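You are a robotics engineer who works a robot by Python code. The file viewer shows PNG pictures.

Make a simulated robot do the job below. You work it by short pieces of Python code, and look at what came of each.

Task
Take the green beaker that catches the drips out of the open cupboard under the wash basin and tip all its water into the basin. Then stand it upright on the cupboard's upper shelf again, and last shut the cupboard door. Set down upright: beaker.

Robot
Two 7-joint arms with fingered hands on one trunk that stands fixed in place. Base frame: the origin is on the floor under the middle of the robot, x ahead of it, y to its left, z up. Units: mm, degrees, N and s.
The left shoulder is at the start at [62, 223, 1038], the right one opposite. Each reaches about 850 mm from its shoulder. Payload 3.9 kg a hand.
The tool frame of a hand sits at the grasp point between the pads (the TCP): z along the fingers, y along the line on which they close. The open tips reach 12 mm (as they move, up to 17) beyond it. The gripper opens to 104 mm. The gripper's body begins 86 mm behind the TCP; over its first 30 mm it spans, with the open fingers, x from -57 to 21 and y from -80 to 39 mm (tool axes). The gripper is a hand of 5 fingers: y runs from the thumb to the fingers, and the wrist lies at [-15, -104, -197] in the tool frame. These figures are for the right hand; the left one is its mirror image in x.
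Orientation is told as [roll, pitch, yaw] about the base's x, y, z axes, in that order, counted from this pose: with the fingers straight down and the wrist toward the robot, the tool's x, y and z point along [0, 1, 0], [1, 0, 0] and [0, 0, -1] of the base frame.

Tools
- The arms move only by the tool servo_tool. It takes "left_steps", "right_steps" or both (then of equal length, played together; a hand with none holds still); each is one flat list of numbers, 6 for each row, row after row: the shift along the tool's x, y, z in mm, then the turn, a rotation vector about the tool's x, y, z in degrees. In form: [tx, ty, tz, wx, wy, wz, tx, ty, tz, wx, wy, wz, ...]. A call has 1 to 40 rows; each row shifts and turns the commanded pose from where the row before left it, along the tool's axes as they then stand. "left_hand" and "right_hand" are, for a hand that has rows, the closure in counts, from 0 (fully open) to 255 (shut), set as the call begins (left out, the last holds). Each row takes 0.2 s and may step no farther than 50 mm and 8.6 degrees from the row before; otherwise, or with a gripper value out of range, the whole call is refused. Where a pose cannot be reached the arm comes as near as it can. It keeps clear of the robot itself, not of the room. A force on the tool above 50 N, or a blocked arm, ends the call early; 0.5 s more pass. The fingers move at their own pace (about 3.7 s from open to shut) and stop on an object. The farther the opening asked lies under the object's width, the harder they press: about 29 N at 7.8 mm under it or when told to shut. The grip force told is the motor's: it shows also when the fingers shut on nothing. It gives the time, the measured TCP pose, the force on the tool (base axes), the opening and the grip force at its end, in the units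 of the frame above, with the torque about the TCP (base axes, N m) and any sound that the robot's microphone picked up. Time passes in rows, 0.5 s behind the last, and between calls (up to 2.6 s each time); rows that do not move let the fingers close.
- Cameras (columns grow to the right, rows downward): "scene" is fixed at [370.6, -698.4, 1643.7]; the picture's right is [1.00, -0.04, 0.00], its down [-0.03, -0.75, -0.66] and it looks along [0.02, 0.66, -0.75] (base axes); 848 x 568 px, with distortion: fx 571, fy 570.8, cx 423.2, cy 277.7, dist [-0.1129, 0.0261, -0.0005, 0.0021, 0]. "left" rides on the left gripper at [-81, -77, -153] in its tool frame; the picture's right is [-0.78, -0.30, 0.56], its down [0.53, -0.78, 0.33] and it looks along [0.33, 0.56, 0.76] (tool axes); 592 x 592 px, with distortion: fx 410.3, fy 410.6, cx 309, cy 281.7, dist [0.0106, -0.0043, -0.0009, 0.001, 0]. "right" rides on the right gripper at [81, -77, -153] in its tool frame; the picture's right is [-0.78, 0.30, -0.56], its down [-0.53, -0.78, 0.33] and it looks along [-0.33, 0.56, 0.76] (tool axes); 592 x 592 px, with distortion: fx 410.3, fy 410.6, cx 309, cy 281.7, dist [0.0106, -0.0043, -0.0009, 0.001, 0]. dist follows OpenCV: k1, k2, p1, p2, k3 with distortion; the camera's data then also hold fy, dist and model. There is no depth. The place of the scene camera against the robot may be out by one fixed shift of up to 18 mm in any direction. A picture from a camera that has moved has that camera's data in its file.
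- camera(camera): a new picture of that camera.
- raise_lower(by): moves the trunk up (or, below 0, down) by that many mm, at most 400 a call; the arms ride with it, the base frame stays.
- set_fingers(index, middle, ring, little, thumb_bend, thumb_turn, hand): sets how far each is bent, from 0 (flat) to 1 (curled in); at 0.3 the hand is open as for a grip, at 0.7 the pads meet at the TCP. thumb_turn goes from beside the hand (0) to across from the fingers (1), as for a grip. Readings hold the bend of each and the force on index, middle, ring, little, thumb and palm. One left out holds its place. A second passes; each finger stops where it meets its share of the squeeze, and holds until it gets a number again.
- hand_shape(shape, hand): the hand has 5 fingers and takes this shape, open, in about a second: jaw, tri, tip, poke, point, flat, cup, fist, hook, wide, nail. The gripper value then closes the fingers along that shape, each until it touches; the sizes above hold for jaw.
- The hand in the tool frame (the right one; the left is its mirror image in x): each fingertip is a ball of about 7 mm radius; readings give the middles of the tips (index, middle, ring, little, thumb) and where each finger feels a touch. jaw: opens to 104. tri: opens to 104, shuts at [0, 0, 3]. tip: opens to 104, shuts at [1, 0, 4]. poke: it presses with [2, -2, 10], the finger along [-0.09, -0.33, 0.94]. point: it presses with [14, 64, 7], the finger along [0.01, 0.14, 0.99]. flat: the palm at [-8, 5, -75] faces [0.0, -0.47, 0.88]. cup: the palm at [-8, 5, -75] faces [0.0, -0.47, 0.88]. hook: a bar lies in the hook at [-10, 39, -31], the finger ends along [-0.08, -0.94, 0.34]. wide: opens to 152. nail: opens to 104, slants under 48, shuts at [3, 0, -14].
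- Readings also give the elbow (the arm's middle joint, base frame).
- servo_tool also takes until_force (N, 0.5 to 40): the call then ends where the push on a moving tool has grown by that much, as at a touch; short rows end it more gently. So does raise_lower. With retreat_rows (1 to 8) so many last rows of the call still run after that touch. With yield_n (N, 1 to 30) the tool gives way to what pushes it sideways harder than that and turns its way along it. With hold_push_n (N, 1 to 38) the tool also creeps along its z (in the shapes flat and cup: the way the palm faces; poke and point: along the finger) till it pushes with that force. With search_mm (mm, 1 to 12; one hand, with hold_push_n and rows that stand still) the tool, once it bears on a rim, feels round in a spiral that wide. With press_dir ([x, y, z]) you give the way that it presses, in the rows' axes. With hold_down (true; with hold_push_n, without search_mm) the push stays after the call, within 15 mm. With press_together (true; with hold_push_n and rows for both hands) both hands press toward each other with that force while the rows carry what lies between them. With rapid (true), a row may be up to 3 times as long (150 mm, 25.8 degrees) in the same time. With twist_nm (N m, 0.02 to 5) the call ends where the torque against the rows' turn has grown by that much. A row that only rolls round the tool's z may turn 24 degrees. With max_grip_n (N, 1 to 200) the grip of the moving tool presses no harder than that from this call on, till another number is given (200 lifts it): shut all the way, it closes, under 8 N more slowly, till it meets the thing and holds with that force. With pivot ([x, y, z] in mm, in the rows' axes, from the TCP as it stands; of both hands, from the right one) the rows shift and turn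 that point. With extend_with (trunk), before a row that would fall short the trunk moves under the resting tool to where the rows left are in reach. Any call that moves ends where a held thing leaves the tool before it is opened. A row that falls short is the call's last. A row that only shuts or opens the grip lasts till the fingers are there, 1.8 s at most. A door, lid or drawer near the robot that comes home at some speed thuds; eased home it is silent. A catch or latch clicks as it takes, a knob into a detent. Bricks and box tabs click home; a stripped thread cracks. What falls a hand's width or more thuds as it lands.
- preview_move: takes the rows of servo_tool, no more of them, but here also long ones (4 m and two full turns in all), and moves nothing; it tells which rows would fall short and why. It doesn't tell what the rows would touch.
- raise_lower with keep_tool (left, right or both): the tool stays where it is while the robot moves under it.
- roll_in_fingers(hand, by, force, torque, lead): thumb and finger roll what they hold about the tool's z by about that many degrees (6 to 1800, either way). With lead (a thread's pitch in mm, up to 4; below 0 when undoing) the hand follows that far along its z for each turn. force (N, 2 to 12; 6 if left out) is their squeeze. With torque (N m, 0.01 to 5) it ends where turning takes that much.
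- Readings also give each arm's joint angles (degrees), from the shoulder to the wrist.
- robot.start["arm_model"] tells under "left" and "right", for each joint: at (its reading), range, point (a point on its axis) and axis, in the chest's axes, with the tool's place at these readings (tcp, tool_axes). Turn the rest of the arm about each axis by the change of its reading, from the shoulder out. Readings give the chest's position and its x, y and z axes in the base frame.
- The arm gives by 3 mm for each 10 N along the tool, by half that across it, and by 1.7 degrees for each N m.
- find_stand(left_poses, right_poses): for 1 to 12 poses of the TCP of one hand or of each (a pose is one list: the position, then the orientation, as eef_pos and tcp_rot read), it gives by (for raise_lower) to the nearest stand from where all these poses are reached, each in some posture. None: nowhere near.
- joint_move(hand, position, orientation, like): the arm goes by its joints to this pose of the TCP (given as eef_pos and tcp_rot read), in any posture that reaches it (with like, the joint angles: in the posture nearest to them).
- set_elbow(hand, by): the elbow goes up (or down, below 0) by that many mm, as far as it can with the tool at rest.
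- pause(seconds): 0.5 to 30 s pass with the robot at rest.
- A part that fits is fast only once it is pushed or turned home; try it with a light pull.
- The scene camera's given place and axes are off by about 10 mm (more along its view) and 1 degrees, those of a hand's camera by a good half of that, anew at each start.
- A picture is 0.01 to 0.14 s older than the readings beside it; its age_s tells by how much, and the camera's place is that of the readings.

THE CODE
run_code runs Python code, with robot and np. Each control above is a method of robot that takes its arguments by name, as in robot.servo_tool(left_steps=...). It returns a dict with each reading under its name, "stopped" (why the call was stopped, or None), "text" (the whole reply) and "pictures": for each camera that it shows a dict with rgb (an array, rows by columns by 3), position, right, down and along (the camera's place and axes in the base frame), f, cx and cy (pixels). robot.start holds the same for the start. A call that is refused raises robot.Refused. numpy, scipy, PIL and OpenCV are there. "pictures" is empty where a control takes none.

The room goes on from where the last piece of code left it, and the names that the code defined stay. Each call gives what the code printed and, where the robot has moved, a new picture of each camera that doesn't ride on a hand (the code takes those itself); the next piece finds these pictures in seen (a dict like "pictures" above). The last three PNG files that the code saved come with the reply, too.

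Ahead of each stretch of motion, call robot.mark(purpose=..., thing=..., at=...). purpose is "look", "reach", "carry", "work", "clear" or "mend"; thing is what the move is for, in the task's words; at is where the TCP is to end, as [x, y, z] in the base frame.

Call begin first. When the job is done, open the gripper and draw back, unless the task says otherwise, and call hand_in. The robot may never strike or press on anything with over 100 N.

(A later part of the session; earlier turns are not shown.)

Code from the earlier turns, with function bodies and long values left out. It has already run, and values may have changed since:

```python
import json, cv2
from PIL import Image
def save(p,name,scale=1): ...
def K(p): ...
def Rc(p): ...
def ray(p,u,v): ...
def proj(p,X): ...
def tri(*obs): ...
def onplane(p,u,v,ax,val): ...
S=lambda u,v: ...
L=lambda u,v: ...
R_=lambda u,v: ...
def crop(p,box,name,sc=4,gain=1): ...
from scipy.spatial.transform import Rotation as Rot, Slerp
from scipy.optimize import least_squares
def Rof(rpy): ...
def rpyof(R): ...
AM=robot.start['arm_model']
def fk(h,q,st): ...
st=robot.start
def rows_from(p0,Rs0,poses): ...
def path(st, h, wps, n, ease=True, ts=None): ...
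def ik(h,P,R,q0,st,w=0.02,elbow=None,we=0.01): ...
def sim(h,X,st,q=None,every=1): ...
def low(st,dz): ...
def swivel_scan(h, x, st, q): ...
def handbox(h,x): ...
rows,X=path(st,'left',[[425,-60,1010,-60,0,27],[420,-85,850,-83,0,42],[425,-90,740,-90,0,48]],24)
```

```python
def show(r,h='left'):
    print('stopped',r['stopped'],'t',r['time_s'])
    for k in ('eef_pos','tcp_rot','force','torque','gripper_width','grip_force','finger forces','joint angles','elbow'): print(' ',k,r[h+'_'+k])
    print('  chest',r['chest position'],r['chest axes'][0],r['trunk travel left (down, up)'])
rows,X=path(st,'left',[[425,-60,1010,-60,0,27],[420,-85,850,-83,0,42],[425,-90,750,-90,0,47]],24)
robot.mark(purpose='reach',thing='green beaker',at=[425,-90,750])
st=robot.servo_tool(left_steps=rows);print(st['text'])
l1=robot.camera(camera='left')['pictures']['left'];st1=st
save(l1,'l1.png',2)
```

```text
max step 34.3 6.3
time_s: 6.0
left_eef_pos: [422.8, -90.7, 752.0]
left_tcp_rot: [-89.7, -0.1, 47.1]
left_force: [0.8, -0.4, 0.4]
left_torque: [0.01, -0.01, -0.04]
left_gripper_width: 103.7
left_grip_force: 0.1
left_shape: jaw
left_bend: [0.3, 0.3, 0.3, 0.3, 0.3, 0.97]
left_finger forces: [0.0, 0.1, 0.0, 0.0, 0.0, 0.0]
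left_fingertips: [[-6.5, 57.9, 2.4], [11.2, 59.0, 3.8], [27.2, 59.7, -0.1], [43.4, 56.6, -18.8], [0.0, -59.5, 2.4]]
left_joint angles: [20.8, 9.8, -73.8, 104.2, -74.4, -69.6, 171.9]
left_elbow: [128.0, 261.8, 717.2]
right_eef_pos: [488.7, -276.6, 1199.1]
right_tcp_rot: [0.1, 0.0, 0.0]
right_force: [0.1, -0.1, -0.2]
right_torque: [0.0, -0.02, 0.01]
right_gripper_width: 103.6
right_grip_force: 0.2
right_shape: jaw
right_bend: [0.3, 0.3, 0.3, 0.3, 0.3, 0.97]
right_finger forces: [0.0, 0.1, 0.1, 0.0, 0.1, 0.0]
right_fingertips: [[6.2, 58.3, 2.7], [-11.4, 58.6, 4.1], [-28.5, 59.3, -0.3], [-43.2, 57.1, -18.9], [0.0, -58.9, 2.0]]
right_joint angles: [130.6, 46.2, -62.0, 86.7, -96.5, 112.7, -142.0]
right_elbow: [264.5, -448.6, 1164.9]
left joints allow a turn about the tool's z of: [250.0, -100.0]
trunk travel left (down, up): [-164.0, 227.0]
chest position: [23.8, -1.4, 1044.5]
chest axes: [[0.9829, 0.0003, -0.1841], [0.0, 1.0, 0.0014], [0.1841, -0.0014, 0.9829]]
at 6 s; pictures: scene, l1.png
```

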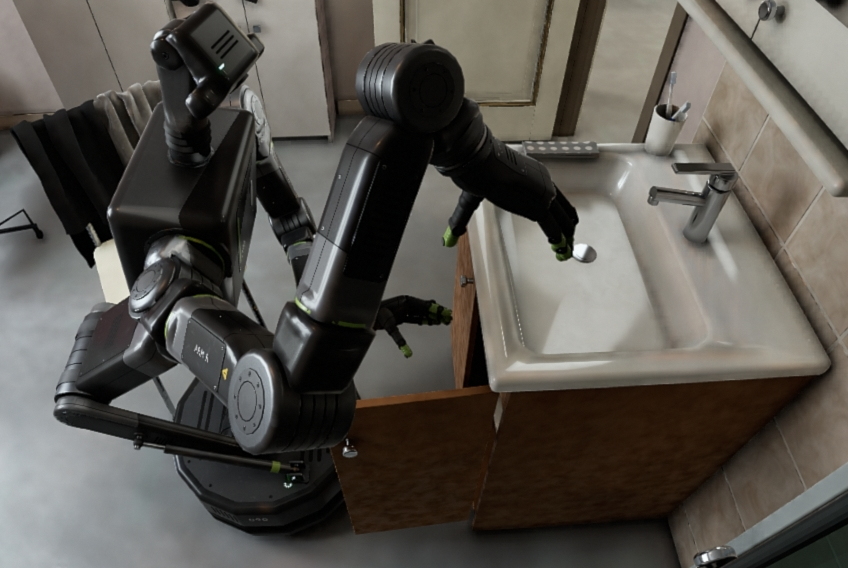

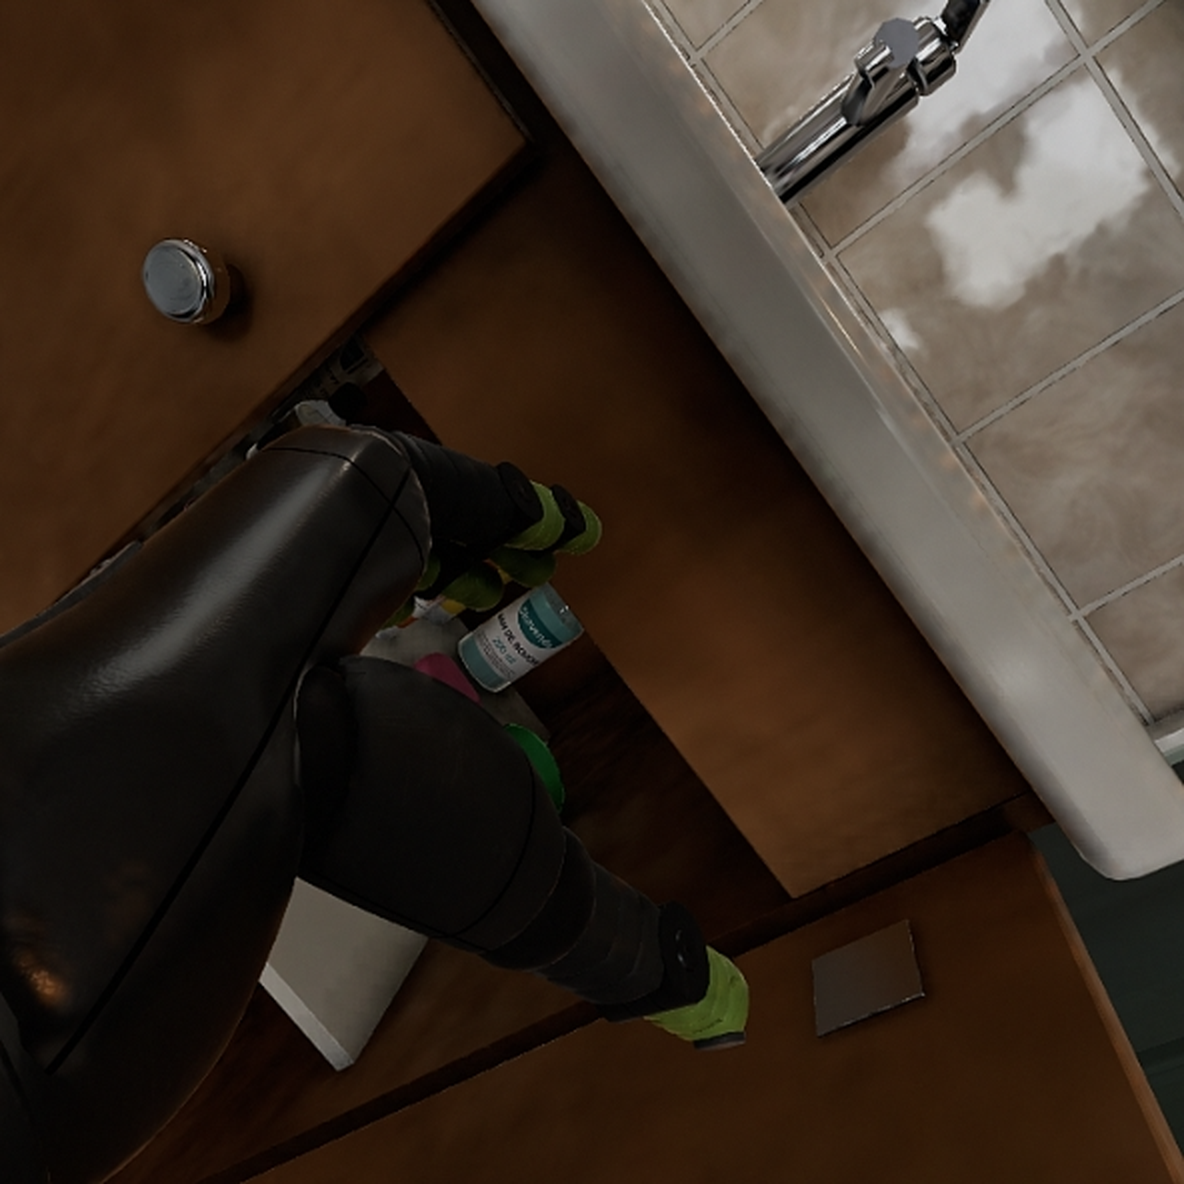

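```python
def rect(p,name=None,yaw=0,pitch=20,f=800,W=1200,H=1200,gain=1.7):
    a=np.array([np.cos(np.radians(yaw))*np.cos(np.radians(pitch)),np.sin(np.radians(yaw))*np.cos(np.radians(pitch)),-np.sin(np.radians(pitch))])
    r=np.cross(a,[0,0,1.]);r/=np.linalg.norm(r);d=np.cross(a,r)
    u,v=np.meshgrid(np.arange(W),np.arange(H))
    D=((u-W/2)/f)[...,None]*r+((v-H/2)/f)[...,None]*d+a
    c=D@Rc(p).T;x=c[...,0]/c[...,2];y=c[...,1]/c[...,2];k1,k2,p1,p2,k3=p['dist'];r2=x*x+y*y;g=1+k1*r2+k2*r2*r2
    xd=x*g+2*p1*x*y+p2*(r2+2*x*x);yd=y*g+p1*(r2+2*y*y)+2*p2*x*y
    mx=(xd*p['f']+p['cx']).astype(np.float32);my=(yd*p['fy']+p['cy']).astype(np.float32);mx[(c[...,2]<=0)|(r2>3)]=-99
    im=cv2.remap(p['rgb'],mx,my,cv2.INTER_CUBIC)
    im=np.clip(255*(im/255.)**(1/gain),0,255).astype(np.uint8)
    q=dict(rgb=im,position=np.array(p['position']),right=r,down=d,along=a,f=f,fy=f,cx=W/2,cy=H/2,dist=np.zeros(5))
    if name: Image.fromarray(im).save(name)
    return q
v1=rect(l1,'v1.png',yaw=-8,pitch=25)
print(l1['position'])
L1=lambda u,v:(l1,u/2,v/2)
print('knob',tri(L1(172,282),L(838,684)))
print('corner',tri(L1(1115,880),R_(190,582)))
print('door top hinge',onplane(*L1(1027,832),0,515))
print('left door corner',onplane(*L1(526,141),0,520))
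for x in (530,545): print('apron',onplane(*L1(792,897),0,x),onplane(*L1(360,337),0,x))
for y in (-210,-220,-230): print('shelf corner',onplane(*L1(353,1063),1,y))
for z in (520,560,600): print('beaker rim far',onplane(*L1(548,755),2,z))
```

```text
[258.3 -43.4 834.4]
knob (array([511.1,  94.7, 676.3]), [4.1, 4.1])
corner (array([ 520.1, -256.4,  813.7]), [0.0, 0.0])
door top hinge [ 515.  -223.8  800.1]
left door corner [520.   46.8 798. ]
apron [ 530.  -218.8  711.9] [530.   41.7 711. ]
apron [ 545.  -228.4  705.2] [545.   46.4 704.2]
shelf corner [ 549.1 -210.   453.5]
shelf corner [ 566.5 -220.   430.6]
shelf corner [ 584.  -230.   407.8]
beaker rim far [ 766.6 -188.7  520. ]
beaker rim far [ 701.9 -170.2  560. ]
beaker rim far [ 637.2 -151.7  600. ]
at 6 s; pictures: v1.png
```

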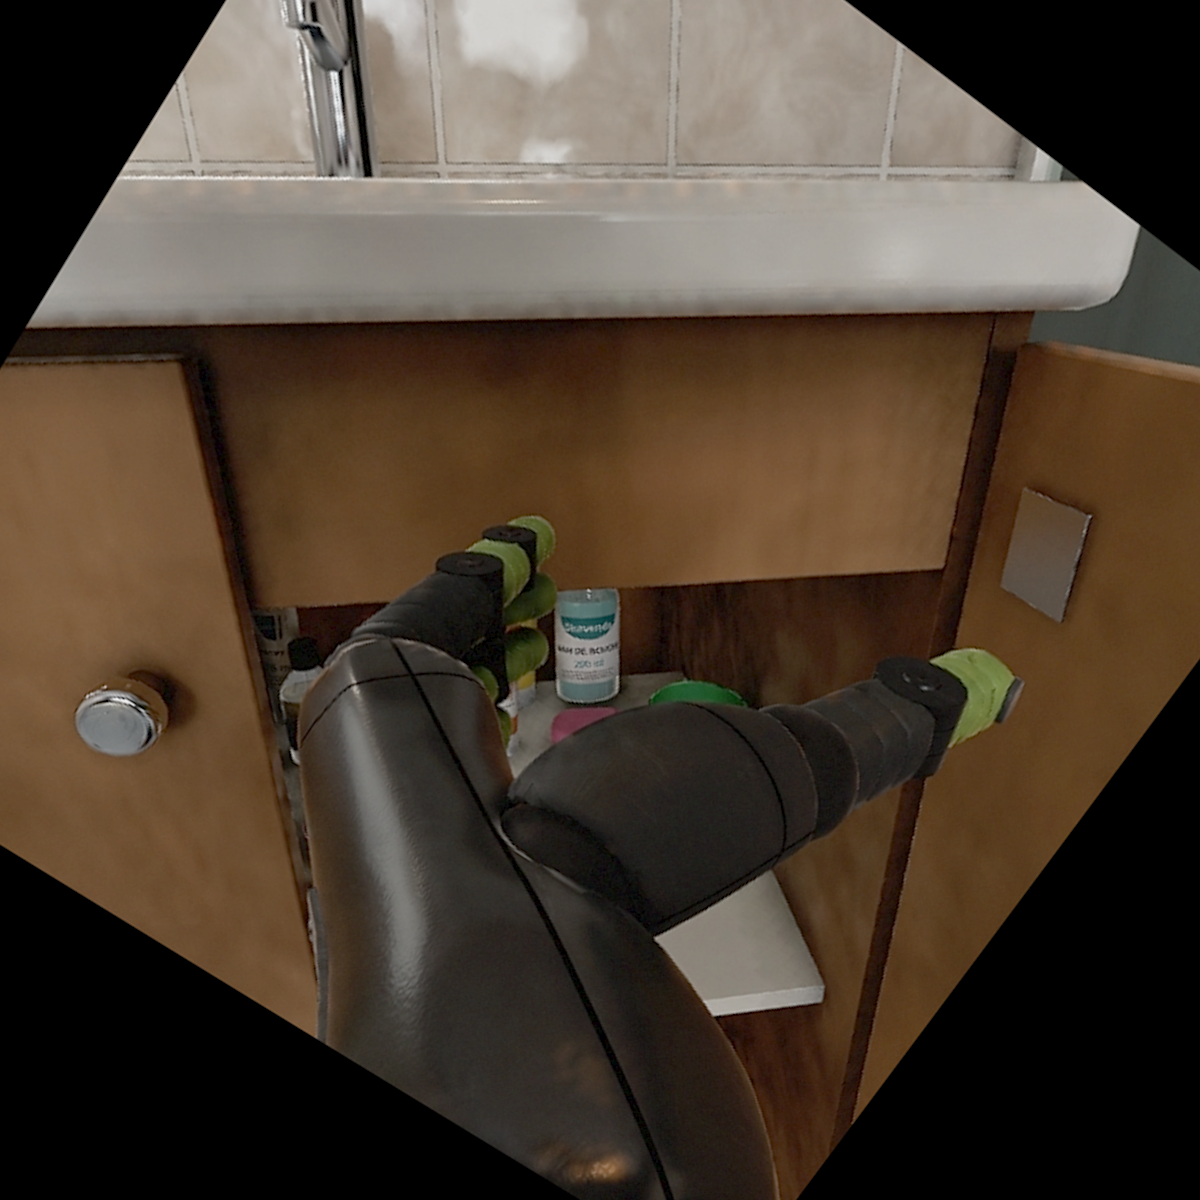

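```python
print('shower',onplane(*R_(378,465),2,0),onplane(*R_(262,740),2,0))
for P in ([640,-155,510],[690,-168,510],[730,-180,500]):
    for o in ([-90,0,47],[-90,0,35],[-75,0,47],[-65,0,47]):
        print(P,o,robot.find_stand(left_poses=[P+o])['text'])
    print(P,'right',robot.find_stand(right_poses=[P+[90,0,-75]])['text'])
```

```text
shower [1132.8 -602.     0. ] [ 481.9 -621.9    0. ]
[640, -155, 510] [-90, 0, 47] by: None
[640, -155, 510] [-90, 0, 35] by: -100.0
[640, -155, 510] [-75, 0, 47] by: -100.0
[640, -155, 510] [-65, 0, 47] by: -100.0
[640, -155, 510] right by: -100.0
[690, -168, 510] [-90, 0, 47] by: None
[690, -168, 510] [-90, 0, 35] by: None
[690, -168, 510] [-75, 0, 47] by: None
[690, -168, 510] [-65, 0, 47] by: None
[690, -168, 510] right by: -100.0
[730, -180, 500] [-90, 0, 47] by: None
[730, -180, 500] [-90, 0, 35] by: None
[730, -180, 500] [-75, 0, 47] by: None
[730, -180, 500] [-65, 0, 47] by: None
[730, -180, 500] right by: None
at 6 s; pictures: scene
```

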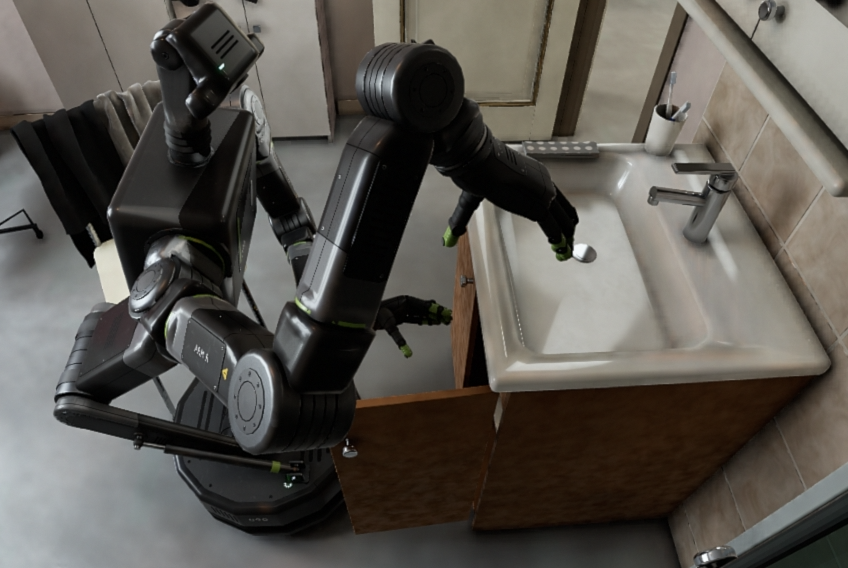

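```python
robot.mark(purpose='reach',thing='green beaker',at=[423,-90,590])
st=robot.raise_lower(by=-162);print(st['text'])
l2=robot.camera(camera='left')['pictures']['left'];st2=st
save(l2,'l2.png',2);v2=rect(l2,'v2.png',yaw=-8,pitch=20)
```

```text
time_s: 8.6
left_eef_pos: [422.5, -90.2, 590.3]
left_tcp_rot: [-89.9, -0.1, 47.0]
left_force: [-1.2, 0.4, -0.5]
left_torque: [-0.03, -0.01, -0.03]
left_gripper_width: 103.7
left_grip_force: 0.0
left_shape: jaw
left_bend: [0.3, 0.3, 0.3, 0.3, 0.3, 0.97]
left_finger forces: [0.0, 0.0, 0.1, 0.0, 0.0, 0.0]
left_fingertips: [[-6.5, 57.9, 2.4], [11.2, 59.0, 3.8], [27.2, 59.7, -0.1], [43.4, 56.6, -18.8], [0.0, -59.5, 2.4]]
left_joint angles: [9.0, 2.0, -61.4, 117.4, -96.1, -50.8, 161.2]
left_elbow: [39.1, 217.2, 519.2]
right_eef_pos: [486.0, -276.3, 1038.3]
right_tcp_rot: [0.2, -0.5, -0.1]
right_force: [0.3, -0.4, -0.3]
right_torque: [0.01, 0.0, -0.02]
right_gripper_width: 103.6
right_grip_force: 0.0
right_shape: jaw
right_bend: [0.3, 0.3, 0.3, 0.3, 0.3, 0.97]
right_finger forces: [0.0, 0.1, 0.0, 0.1, 0.0, 0.0]
right_fingertips: [[6.2, 58.3, 2.7], [-11.4, 58.6, 4.1], [-28.5, 59.3, -0.3], [-43.2, 57.1, -18.9], [0.0, -58.9, 2.0]]
right_joint angles: [169.8, 50.6, -73.6, 91.0, -81.2, 115.2, -136.3]
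right_elbow: [292.2, -462.5, 1005.0]
trunk travel left (down, up): [-2.0, 389.0]
chest position: [118.1, -1.3, 848.7]
chest axes: [[0.8625, 0.0007, -0.506], [0.0001, 1.0, 0.0016], [0.506, -0.0014, 0.8625]]
at 9 s; pictures: scene, l2.png, v2.png
```

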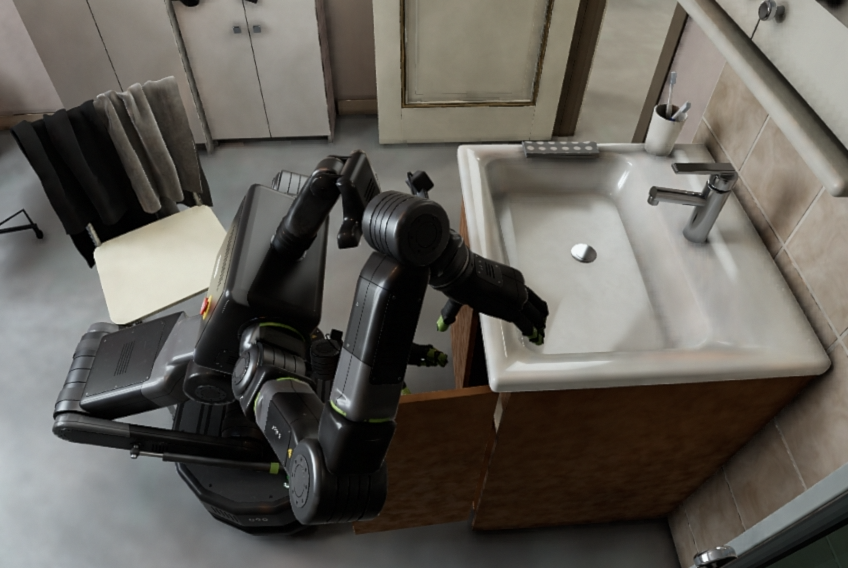

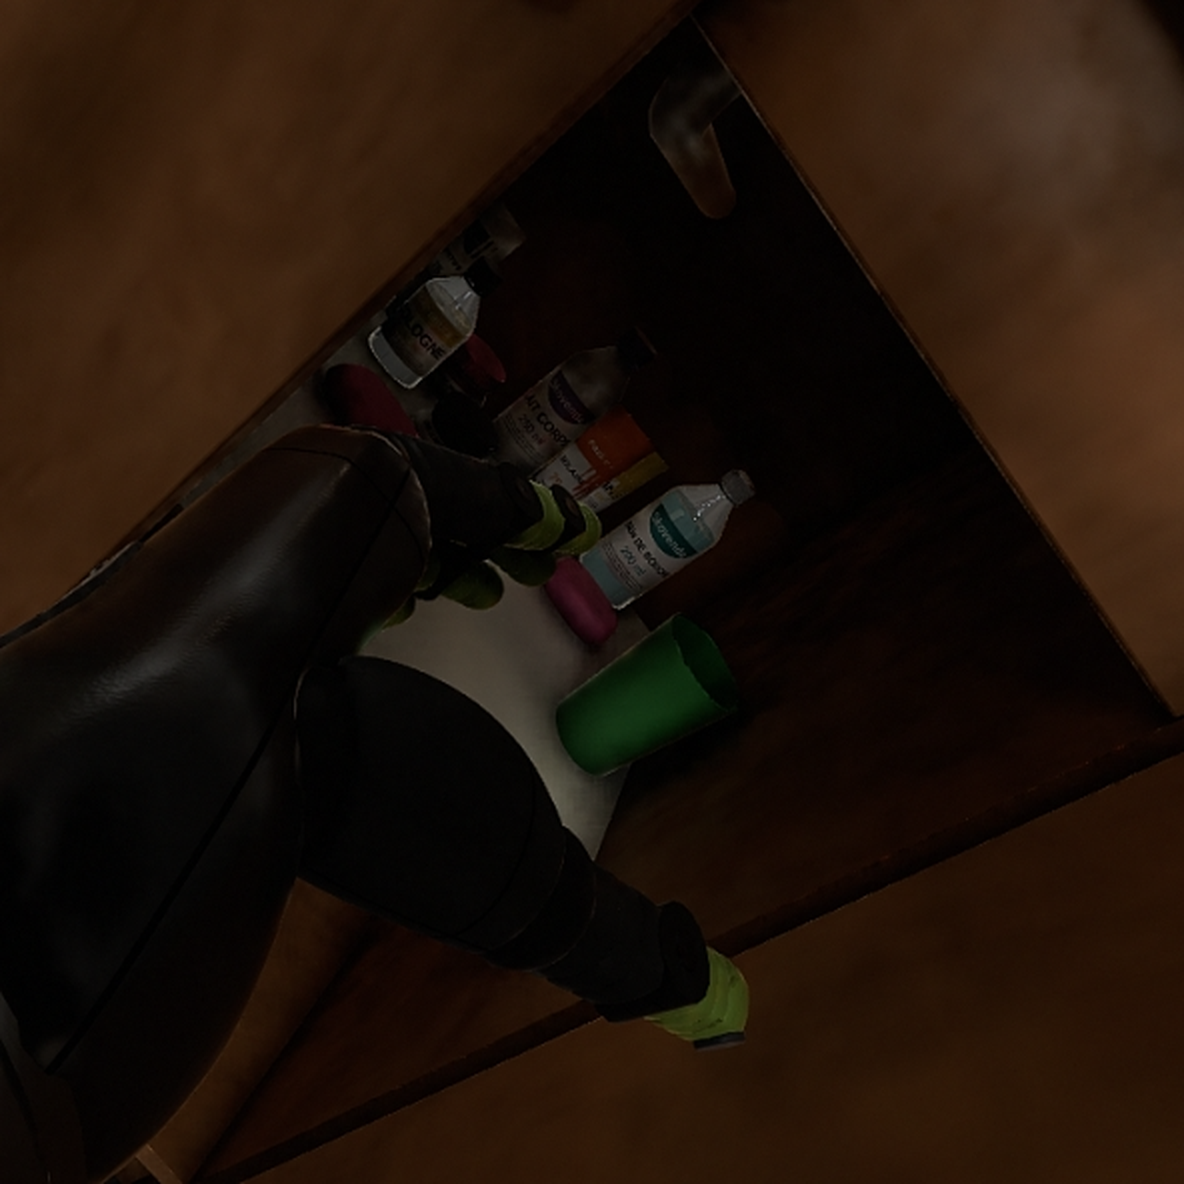

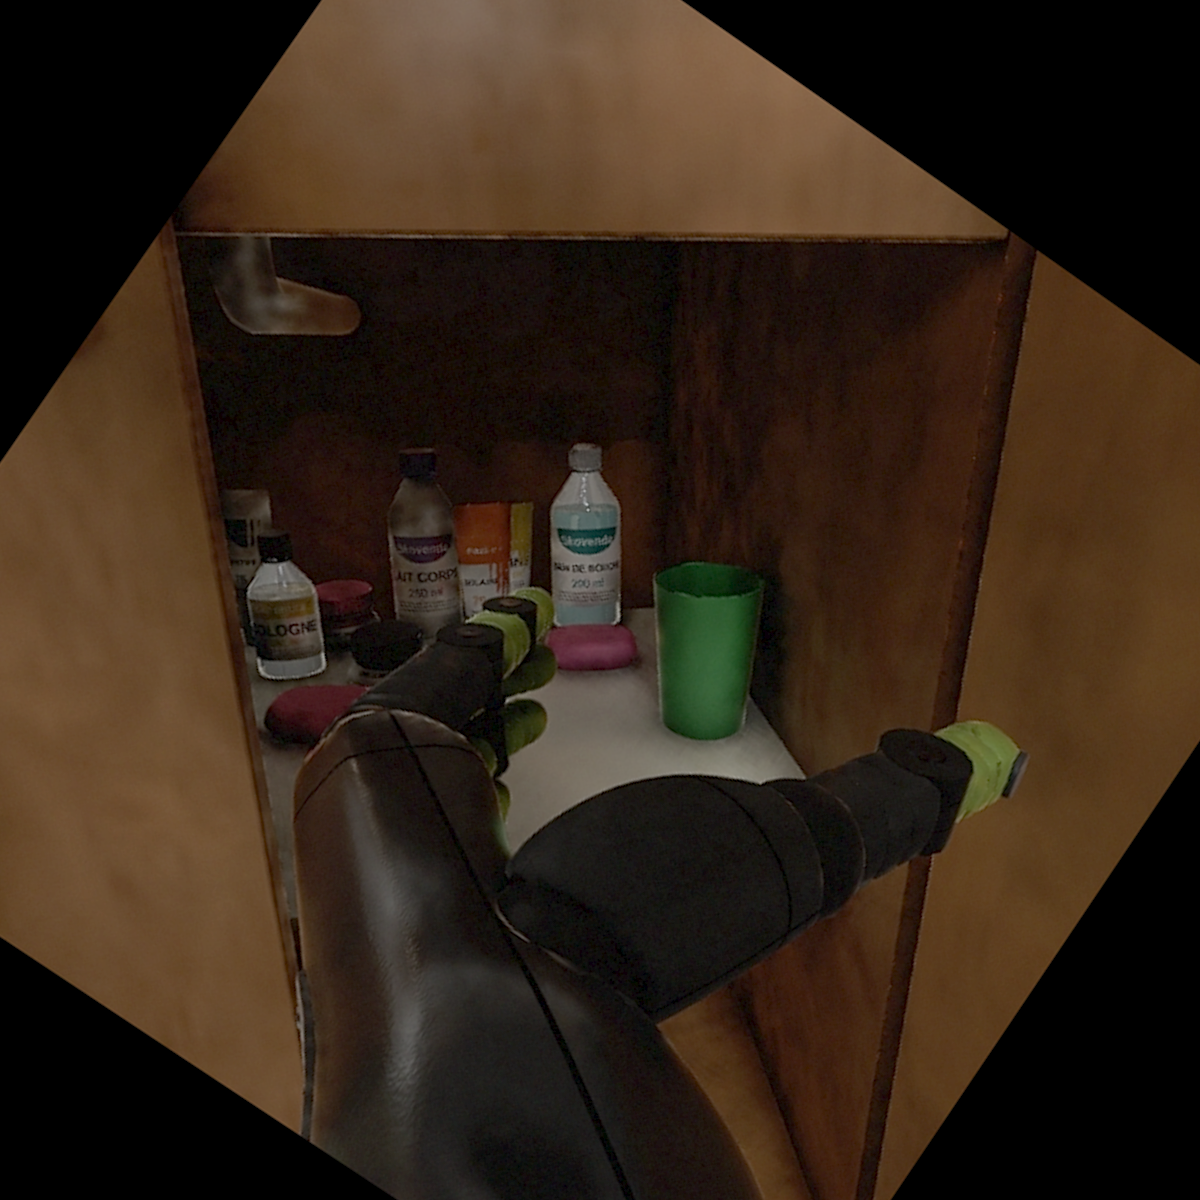

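```python
V1=lambda u,v:(v1,u,v);V2=lambda u,v:(v2,u,v)
print('rim far',tri(V1(695,680),V2(703,562)))
print('label',tri(V1(588,627),V2(586,541)))
print('200ml',tri(V1(589,664),V2(588,583)))
print('apron corner',tri(V1(945,569),V2(1008,238)))
print('soap far',tri(V1(585,708),V2(588,625)))
for z in (420,435,450):
    print(z,'bottom near',onplane(*V2(704,740),2,z),'L',onplane(*V2(662,717),2,z),'R',onplane(*V2(746,717),2,z),'wall',onplane(*V2(805,776),2,z),onplane(*V2(752,698),2,z),onplane(*V1(823,985),2,z),onplane(*V1(773,872),2,z))
    print('   soap',onplane(*V2(630,669),2,z),onplane(*V2(555,671),2,z),'red soap',onplane(*V2(300,745),2,z))
z1=rect(l1,'z1.png',yaw=-16,pitch=32,f=3000,W=900,H=900,gain=2.0)
z2=rect(l2,'z2.png',yaw=-16,pitch=23,f=3000,W=900,H=900,gain=2.0)
```

```text
rim far (array([ 818.5, -201.2,  491.9]), [0.9, 0.9])
label (array([ 976. , -131.2,  467.1]), [0.8, 0.8])
200ml (array([ 970.3, -131.7,  427.3]), [0.4, 0.4])
apron corner (array([ 561. , -240.3,  697. ]), [0.0, 0.0])
soap far (array([ 928. , -124.2,  401.6]), [1.7, 1.7])
420 bottom near [ 680.8 -167.5  420. ] L [ 713.7 -147.9  420. ] R [ 706.  -202.6  420. ] wall [ 633.  -214.3  420. ] [ 731.8 -215.1  420. ] [ 575.5 -223.8  420. ] [ 669.5 -225.   420. ]
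   soap [ 790.1 -140.1  420. ] [794.3 -84.5 420. ] red soap [709.5  80.1 420. ]
435 bottom near [ 655.5 -160.   435. ] L [ 686.5 -141.6  435. ] R [ 679.2 -193.   435. ] wall [ 610.6 -204.1  435. ] [ 703.5 -204.8  435. ] [ 564.  -217.3  435. ] [ 654.6 -218.5  435. ]
   soap [ 758.3 -134.3  435. ] [762.3 -82.  435. ] red soap [682.5  72.8 435. ]
450 bottom near [ 630.3 -152.6  450. ] L [ 659.2 -135.4  450. ] R [ 652.5 -183.5  450. ] wall [ 588.2 -193.8  450. ] [ 675.2 -194.6  450. ] [ 552.5 -210.7  450. ] [ 639.7 -211.9  450. ]
   soap [ 726.5 -128.5  450. ] [730.3 -79.5 450. ] red soap [655.5  65.5 450. ]
at 9 s; pictures: z1.png, z2.png
```

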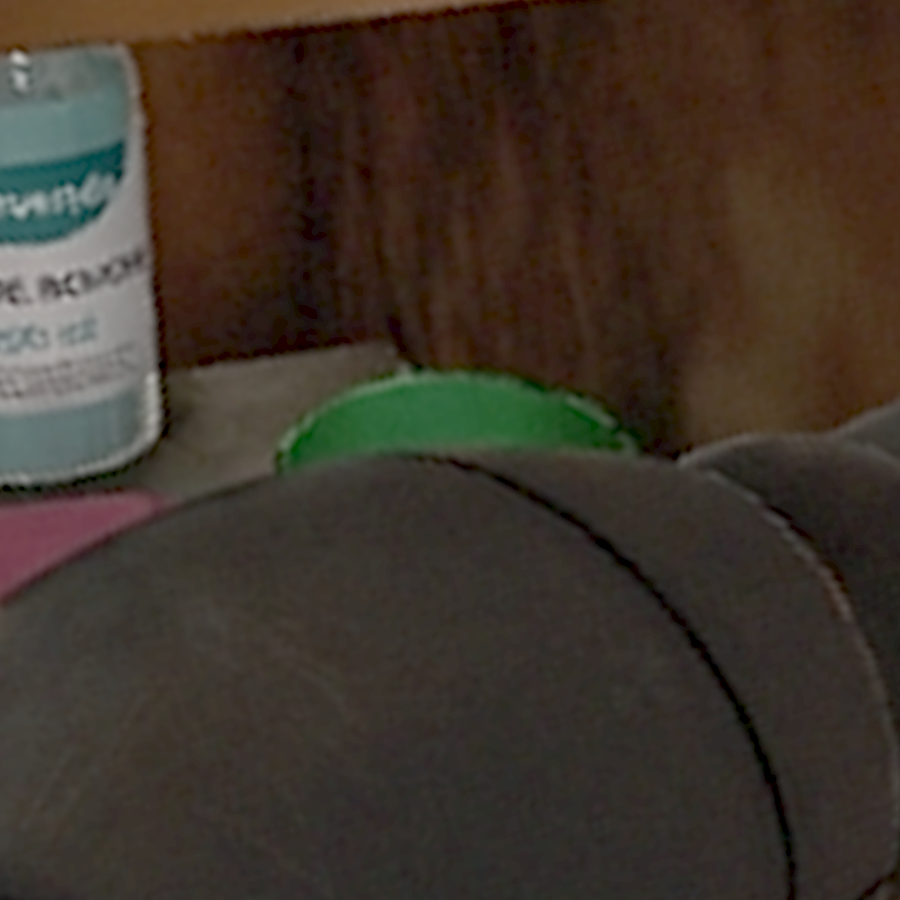

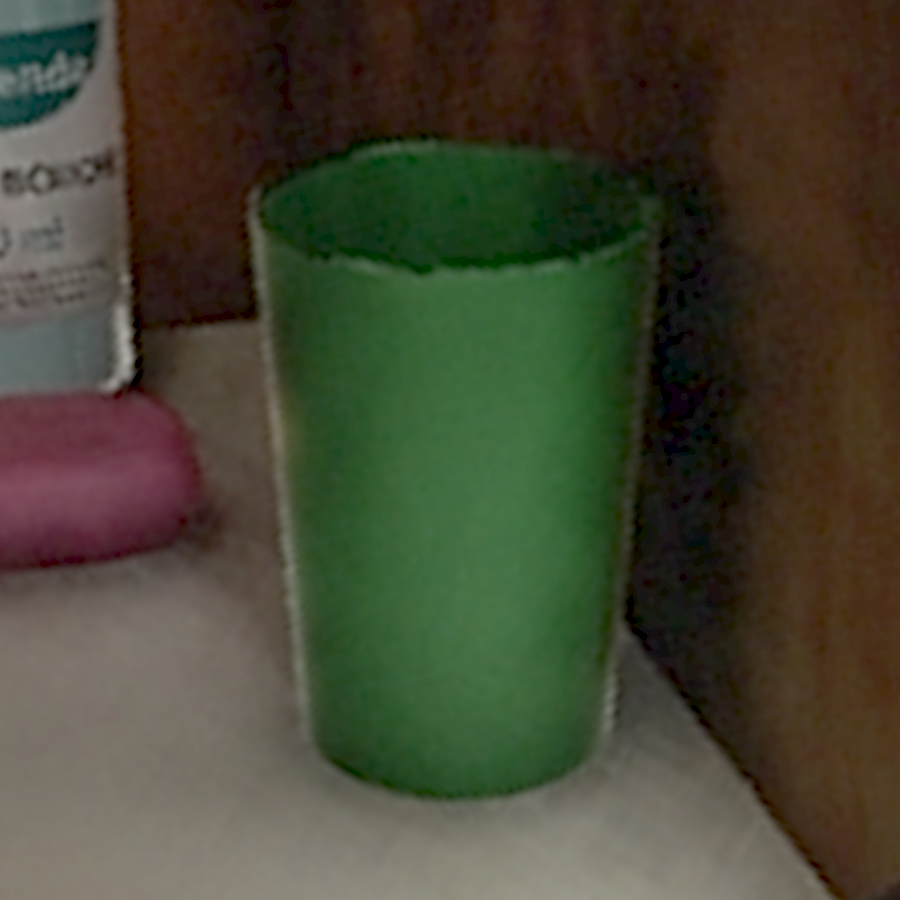

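```python
def circ(c,r,z,n=360):
    a=np.linspace(0,2*np.pi,n);return np.c_[c[0]+r*np.cos(a),c[1]+r*np.sin(a),np.full(n,z)]
def dcurve(uv,pts):
    out=[]
    A=uv[:-1];B=uv[1:];AB=B-A
    for p in np.array(pts,float):
        t=np.clip(((p-A)*AB).sum(1)/(AB*AB).sum(1),0,1);D=p-(A+t[:,None]*AB);d=np.linalg.norm(D,axis=1);i=d.argmin()
        out.append(d[i]*np.sign(AB[i,0]*D[i,1]-AB[i,1]*D[i,0]))
    return np.array(out)
rim2=[(254,203),(290,166),(360,146),(440,140),(560,150),(630,178),(662,210),(620,250),(560,268),(450,276),(350,266),(285,243)]
rim1=[(277,460),(300,418),(370,380),(450,370),(530,381),(600,413),(638,448)]
bot2=[(312,745),(345,774),(400,793),(460,798),(520,791),(575,770),(603,740)]
def res(x):
    c=x[:2];return np.r_[dcurve(proj(z2,circ(c,x[2],x[3])),rim2),dcurve(proj(z1,circ(c,x[2],x[3])),rim1),dcurve(proj(z2,circ(c,x[4],x[5])),bot2)]
s=least_squares(res,[780,-195,38,492,32,380]);print(s.x,np.abs(s.fun).max())
for q4 in (2,10,20,30,40):
    p,Q,pts=fk('left',[60,0,0,q4,0,0,0],st);print(q4,np.linalg.norm(pts[5]-pts[1]),pts[1])
for P in ([760,-190,462],[775,-194,462],[783,-196,462],[790,-198,462]):
  for o in ([-56,0,25],[-65,0,25],[-75,0,25]):
    rows,X=path(st,'left',[[600,-100,500,o[0]-5,0,32],[P[0]-35,P[1]+70,P[2]+15]+o,P+o],20)
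    wr=np.array(P)+Rof(o)@[15,-104.5,-197]
    print(P,o,np.linalg.norm(wr-pts[1]).round(),robot.preview_move(left_steps=rows)['text'].split('\n')[0])
```

```text
[ 779.7 -194.1   39.2  491.6   30.6  379.6] 4.822537131069342
2 630.7253955779147 [150.5 222.5 830.2]
10 631.2076628629989 [150.5 222.5 830.2]
20 627.4940706653779 [150.5 222.5 830.2]
30 619.0126700933514 [150.5 222.5 830.2]
40 605.8283393026275 [150.5 222.5 830.2]
max step 29.9 4.0
[760, -190, 462] [-56, 0, 25] 599.0 every row is in reach
max step 29.9 3.0
[760, -190, 462] [-65, 0, 25] 603.0 every row is in reach
max step 29.9 2.4
[760, -190, 462] [-75, 0, 25] 613.0 left hand would fall short: row 20 (row 20: joint 7 at its end (1 is at the shoulder); short by 6.0 mm and 0.0 degrees; another posture of the arm reaches the last pose; with extend_with the robot looks for a place from which the rows are in reach)
max step 31.1 4.1
[775, -194, 462] [-56, 0, 25] 613.0 every row is in reach
max step 31.1 3.1
[775, -194, 462] [-65, 0, 25] 616.0 every row is in reach
max step 31.1 2.2
[775, -194, 462] [-75, 0, 25] 626.0 left hand would fall short: row 19, 20 (row 19: joint 7 at its end (1 is at the shoulder); short by 10.0 mm and 0.0 degrees; another posture of the arm reaches the last pose; with extend_with the robot looks for a place from which the rows are in reach)
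max step 31.7 4.2
[783, -196, 462] [-56, 0, 25] 620.0 every row is in reach
max step 31.7 3.2
[783, -196, 462] [-65, 0, 25] 623.0 every row is in reach
max step 31.7 2.3
[783, -196, 462] [-75, 0, 25] 632.0 left hand would fall short: row 18, 19, 20 (row 18: the arm would meet the robot's body; short by 4.0 mm and 0.0 degrees; another posture of the arm reaches the last pose; with extend_with the robot looks for a place from which the rows are in reach)
max step 32.2 4.3
[790, -198, 462] [-56, 0, 25] 626.0 every row is in reach
max step 32.2 3.2
[790, -198, 462] [-65, 0, 25] 629.0 every row is in reach
max step 32.2 2.3
[790, -198, 462] [-75, 0, 25] 638.0 left hand would fall short: row 18, 19, 20 (row 18: joint 7 at its end (1 is at the shoulder); short by 10.0 mm and 0.0 degrees; no clear posture reaches the last pose from here; with extend_with the robot looks for a place from which the rows are in reach)
at 9 s; pictures: scene
```

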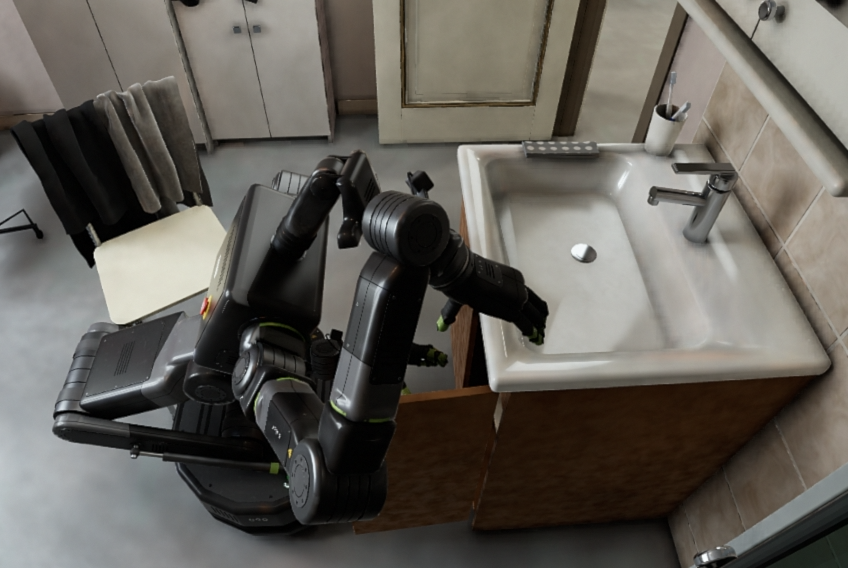

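```python
print('left door edge',[onplane(*V2(*uv),0,x) for x in (530,550) for uv in ((178,240),(250,670))], tri(V1(180,362),L(886,650)) )
def segdist(a,b,p):
    t=np.clip((p-a)@(b-a)/((b-a)@(b-a)),0,1);return np.linalg.norm(p-a-t*(b-a))
def simc(X,st,every=2,q=None):
    q=np.array(st['left_joint angles']) if q is None else q
    for i,x in enumerate(X):
        q,e,pts=ik('left',np.array(x[:3]),Rof(x[3:]),q,st)
        R=Rof(x[3:]);th=x[:3]+R@[0,-59.5,2.4];cam=x[:3]+R@[-81,-77,-153]
        dd=min(segdist(pts[3][:2],pts[5][:2],np.array([xx,50.])) for xx in (528,548))
        da=segdist(pts[3][[0,2]],pts[5][[0,2]],np.array([560,697.]))
        if i%every==0 or i==len(X)-1: print(i+1,np.array(x).round(),'q',q.round(),'e%.0f'%e,'elb',pts[3].round(),'door %.0f apron %.0f thumb y %.0f camz %.0f'%(dd,da,th[1],cam[2]))
    return q
rows,X=path(st,'left',[[540,-112,520,-80,0,50],[700,-140,490,-65,0,48],[757,-173,474,-63,0,37],[781,-196,462,-62,0,25]],30)
simc(X,st);print(robot.preview_move(left_steps=rows)['text'])
```

```text
left door edge [array([530. ,  45.1, 691.1]), array([530. ,  44.8, 551.3]), array([550. ,  51.5, 692.5]), array([550. ,  51.1, 542.5])] (array([514. ,  47.8, 798.5]), [3.1, 3.1])
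max step 20.2 3.4
1 [428. -91. 586. -89.  -0.  47.] q [ 10.   1. -61. 116. -96. -51. 161.] e0 elb [ 45. 214. 520.] door 327 apron 370 thumb y -137 camz 668
3 [442. -94. 575. -88.  -0.  48.] q [ 11.   0. -59. 114. -94. -50. 161.] e0 elb [ 53. 206. 517.] door 315 apron 360 thumb y -140 camz 660
5 [461. -97. 561. -87.  -0.  49.] q [ 13.  -2. -57. 110. -92. -50. 160.] e0 elb [ 64. 196. 515.] door 300 apron 346 thumb y -144 camz 650
7 [ 484. -102.  546.  -85.   -0.   49.] q [ 16.  -4. -55. 106. -89. -49. 159.] e0 elb [ 79. 184. 512.] door 281 apron 329 thumb y -148 camz 640
9 [ 512. -107.  531.  -82.   -0.   50.] q [ 19.  -7. -52. 102. -86. -48. 157.] e0 elb [ 98. 170. 511.] door 258 apron 308 thumb y -154 camz 631
11 [ 544. -113.  519.  -80.    0.   50.] q [ 23.  -9. -49.  98. -82. -47. 153.] e0 elb [121. 155. 510.] door 233 apron 282 thumb y -160 camz 626
13 [ 580. -118.  510.  -76.    0.   50.] q [ 27. -12. -45.  93. -75. -46. 146.] e0 elb [149. 139. 513.] door 205 apron 249 thumb y -165 camz 626
15 [ 619. -124.  504.  -72.    0.   50.] q [ 33. -15. -42.  88. -68. -46. 139.] e0 elb [182. 124. 519.] door 178 apron 213 thumb y -170 camz 629
17 [ 658. -130.  498.  -68.    0.   49.] q [ 40. -18. -39.  81. -62. -46. 134.] e0 elb [219. 112. 529.] door 155 apron 179 thumb y -176 camz 630
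19 [ 694. -138.  491.  -65.    0.   48.] q [ 47. -20. -36.  72. -59. -45. 132.] e0 elb [254. 101. 543.] door 136 apron 155 thumb y -184 camz 629
21 [ 728. -153.  483.  -64.    0.   45.] q [ 54. -21. -34.  62. -55. -41. 132.] e0 elb [290.  97. 561.] door 115 apron 145 thumb y -196 camz 623
23 [ 754. -170.  475.  -63.    0.   38.] q [ 62. -21. -34.  51. -49. -33. 130.] e0 elb [322.  97. 580.] door 91 apron 145 thumb y -209 camz 617
25 [ 767. -181.  470.  -63.    0.   33.] q [ 67. -21. -34.  44. -45. -26. 128.] e0 elb [343.  96. 596.] door 76 apron 143 thumb y -216 camz 612
27 [ 776. -189.  466.  -62.    0.   29.] q [ 71. -21. -34.  37. -42. -21. 127.] e0 elb [359.  95. 611.] door 65 apron 137 thumb y -220 camz 609
29 [ 780. -194.  463.  -62.    0.   26.] q [ 74. -21. -35.  32. -39. -16. 126.] e0 elb [370.  94. 623.] door 57 apron 132 thumb y -222 camz 606
30 [ 781. -196.  462.  -62.    0.   25.] q [ 75. -21. -35.  30. -37. -15. 125.] e0 elb [374.  94. 627.] door 54 apron 130 thumb y -223 camz 605
every row is in reach
left fingertips at the last pose, as now bent (base frame): [[836.0, -176.0, 464.0], [834.0, -170.0, 449.0], [830.0, -159.0, 435.0], [818.0, -138.0, 431.0], [729.0, -223.0, 459.0]]
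at 9 s; pictures: scene
```

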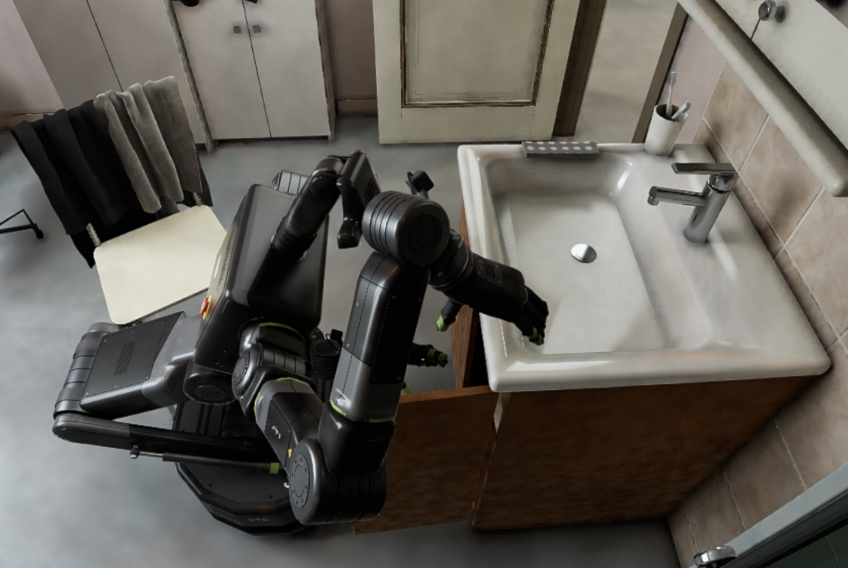

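```python
rows,X=path(st,'left',[[560,-115,512,-80,0,50]],8)
robot.mark(purpose='reach',thing='green beaker',at=[560,-115,512])
st=robot.servo_tool(left_steps=rows);show(st)
l3=robot.camera(camera='left')['pictures']['left'];st3=st
v3=rect(l3,'v3.png',yaw=-10,pitch=27,gain=2)
im=cv2.resize(np.clip(255*(l1['rgb']/255.)**.6,0,255).astype(np.uint8),None,fx=4,fy=4,interpolation=cv2.INTER_CUBIC)
T=np.array(st1['left_eef_pos'])+np.array(st1['left_fingertips'])@Rof(st1['left_tcp_rot']).T
for t,uv in zip(T,proj(l1,T)):
    r=7*410/((t-l1['position'])@l1['along'])
    cv2.circle(im,(int(uv[0]*4+1.5),int(uv[1]*4+1.5)),int(r*4),(255,0,0),1)
Image.fromarray(im).crop((650,850,1700,2200)).save('tips.png')
```

```text
max step 26.4 1.7
stopped None t 10.7
  eef_pos [558.8, -115.2, 509.9]
  tcp_rot [-80.2, 0.0, 49.9]
  force [-0.1, 0.4, 1.0]
  torque [-0.02, -0.01, -0.02]
  gripper_width 103.7
  grip_force 0.0
  finger forces [0.0, 0.0, 0.0, 0.0, 0.1, 0.0]
  joint angles [36.9, -1.1, -61.6, 94.8, -71.0, -61.5, 159.7]
  elbow [198.9, 201.9, 505.1]
  chest [119.0, -1.4, 846.4] [0.8608, 0.0009, -0.509] [-2.0, 389.0]
at 11 s; pictures: scene, v3.png, tips.png
```

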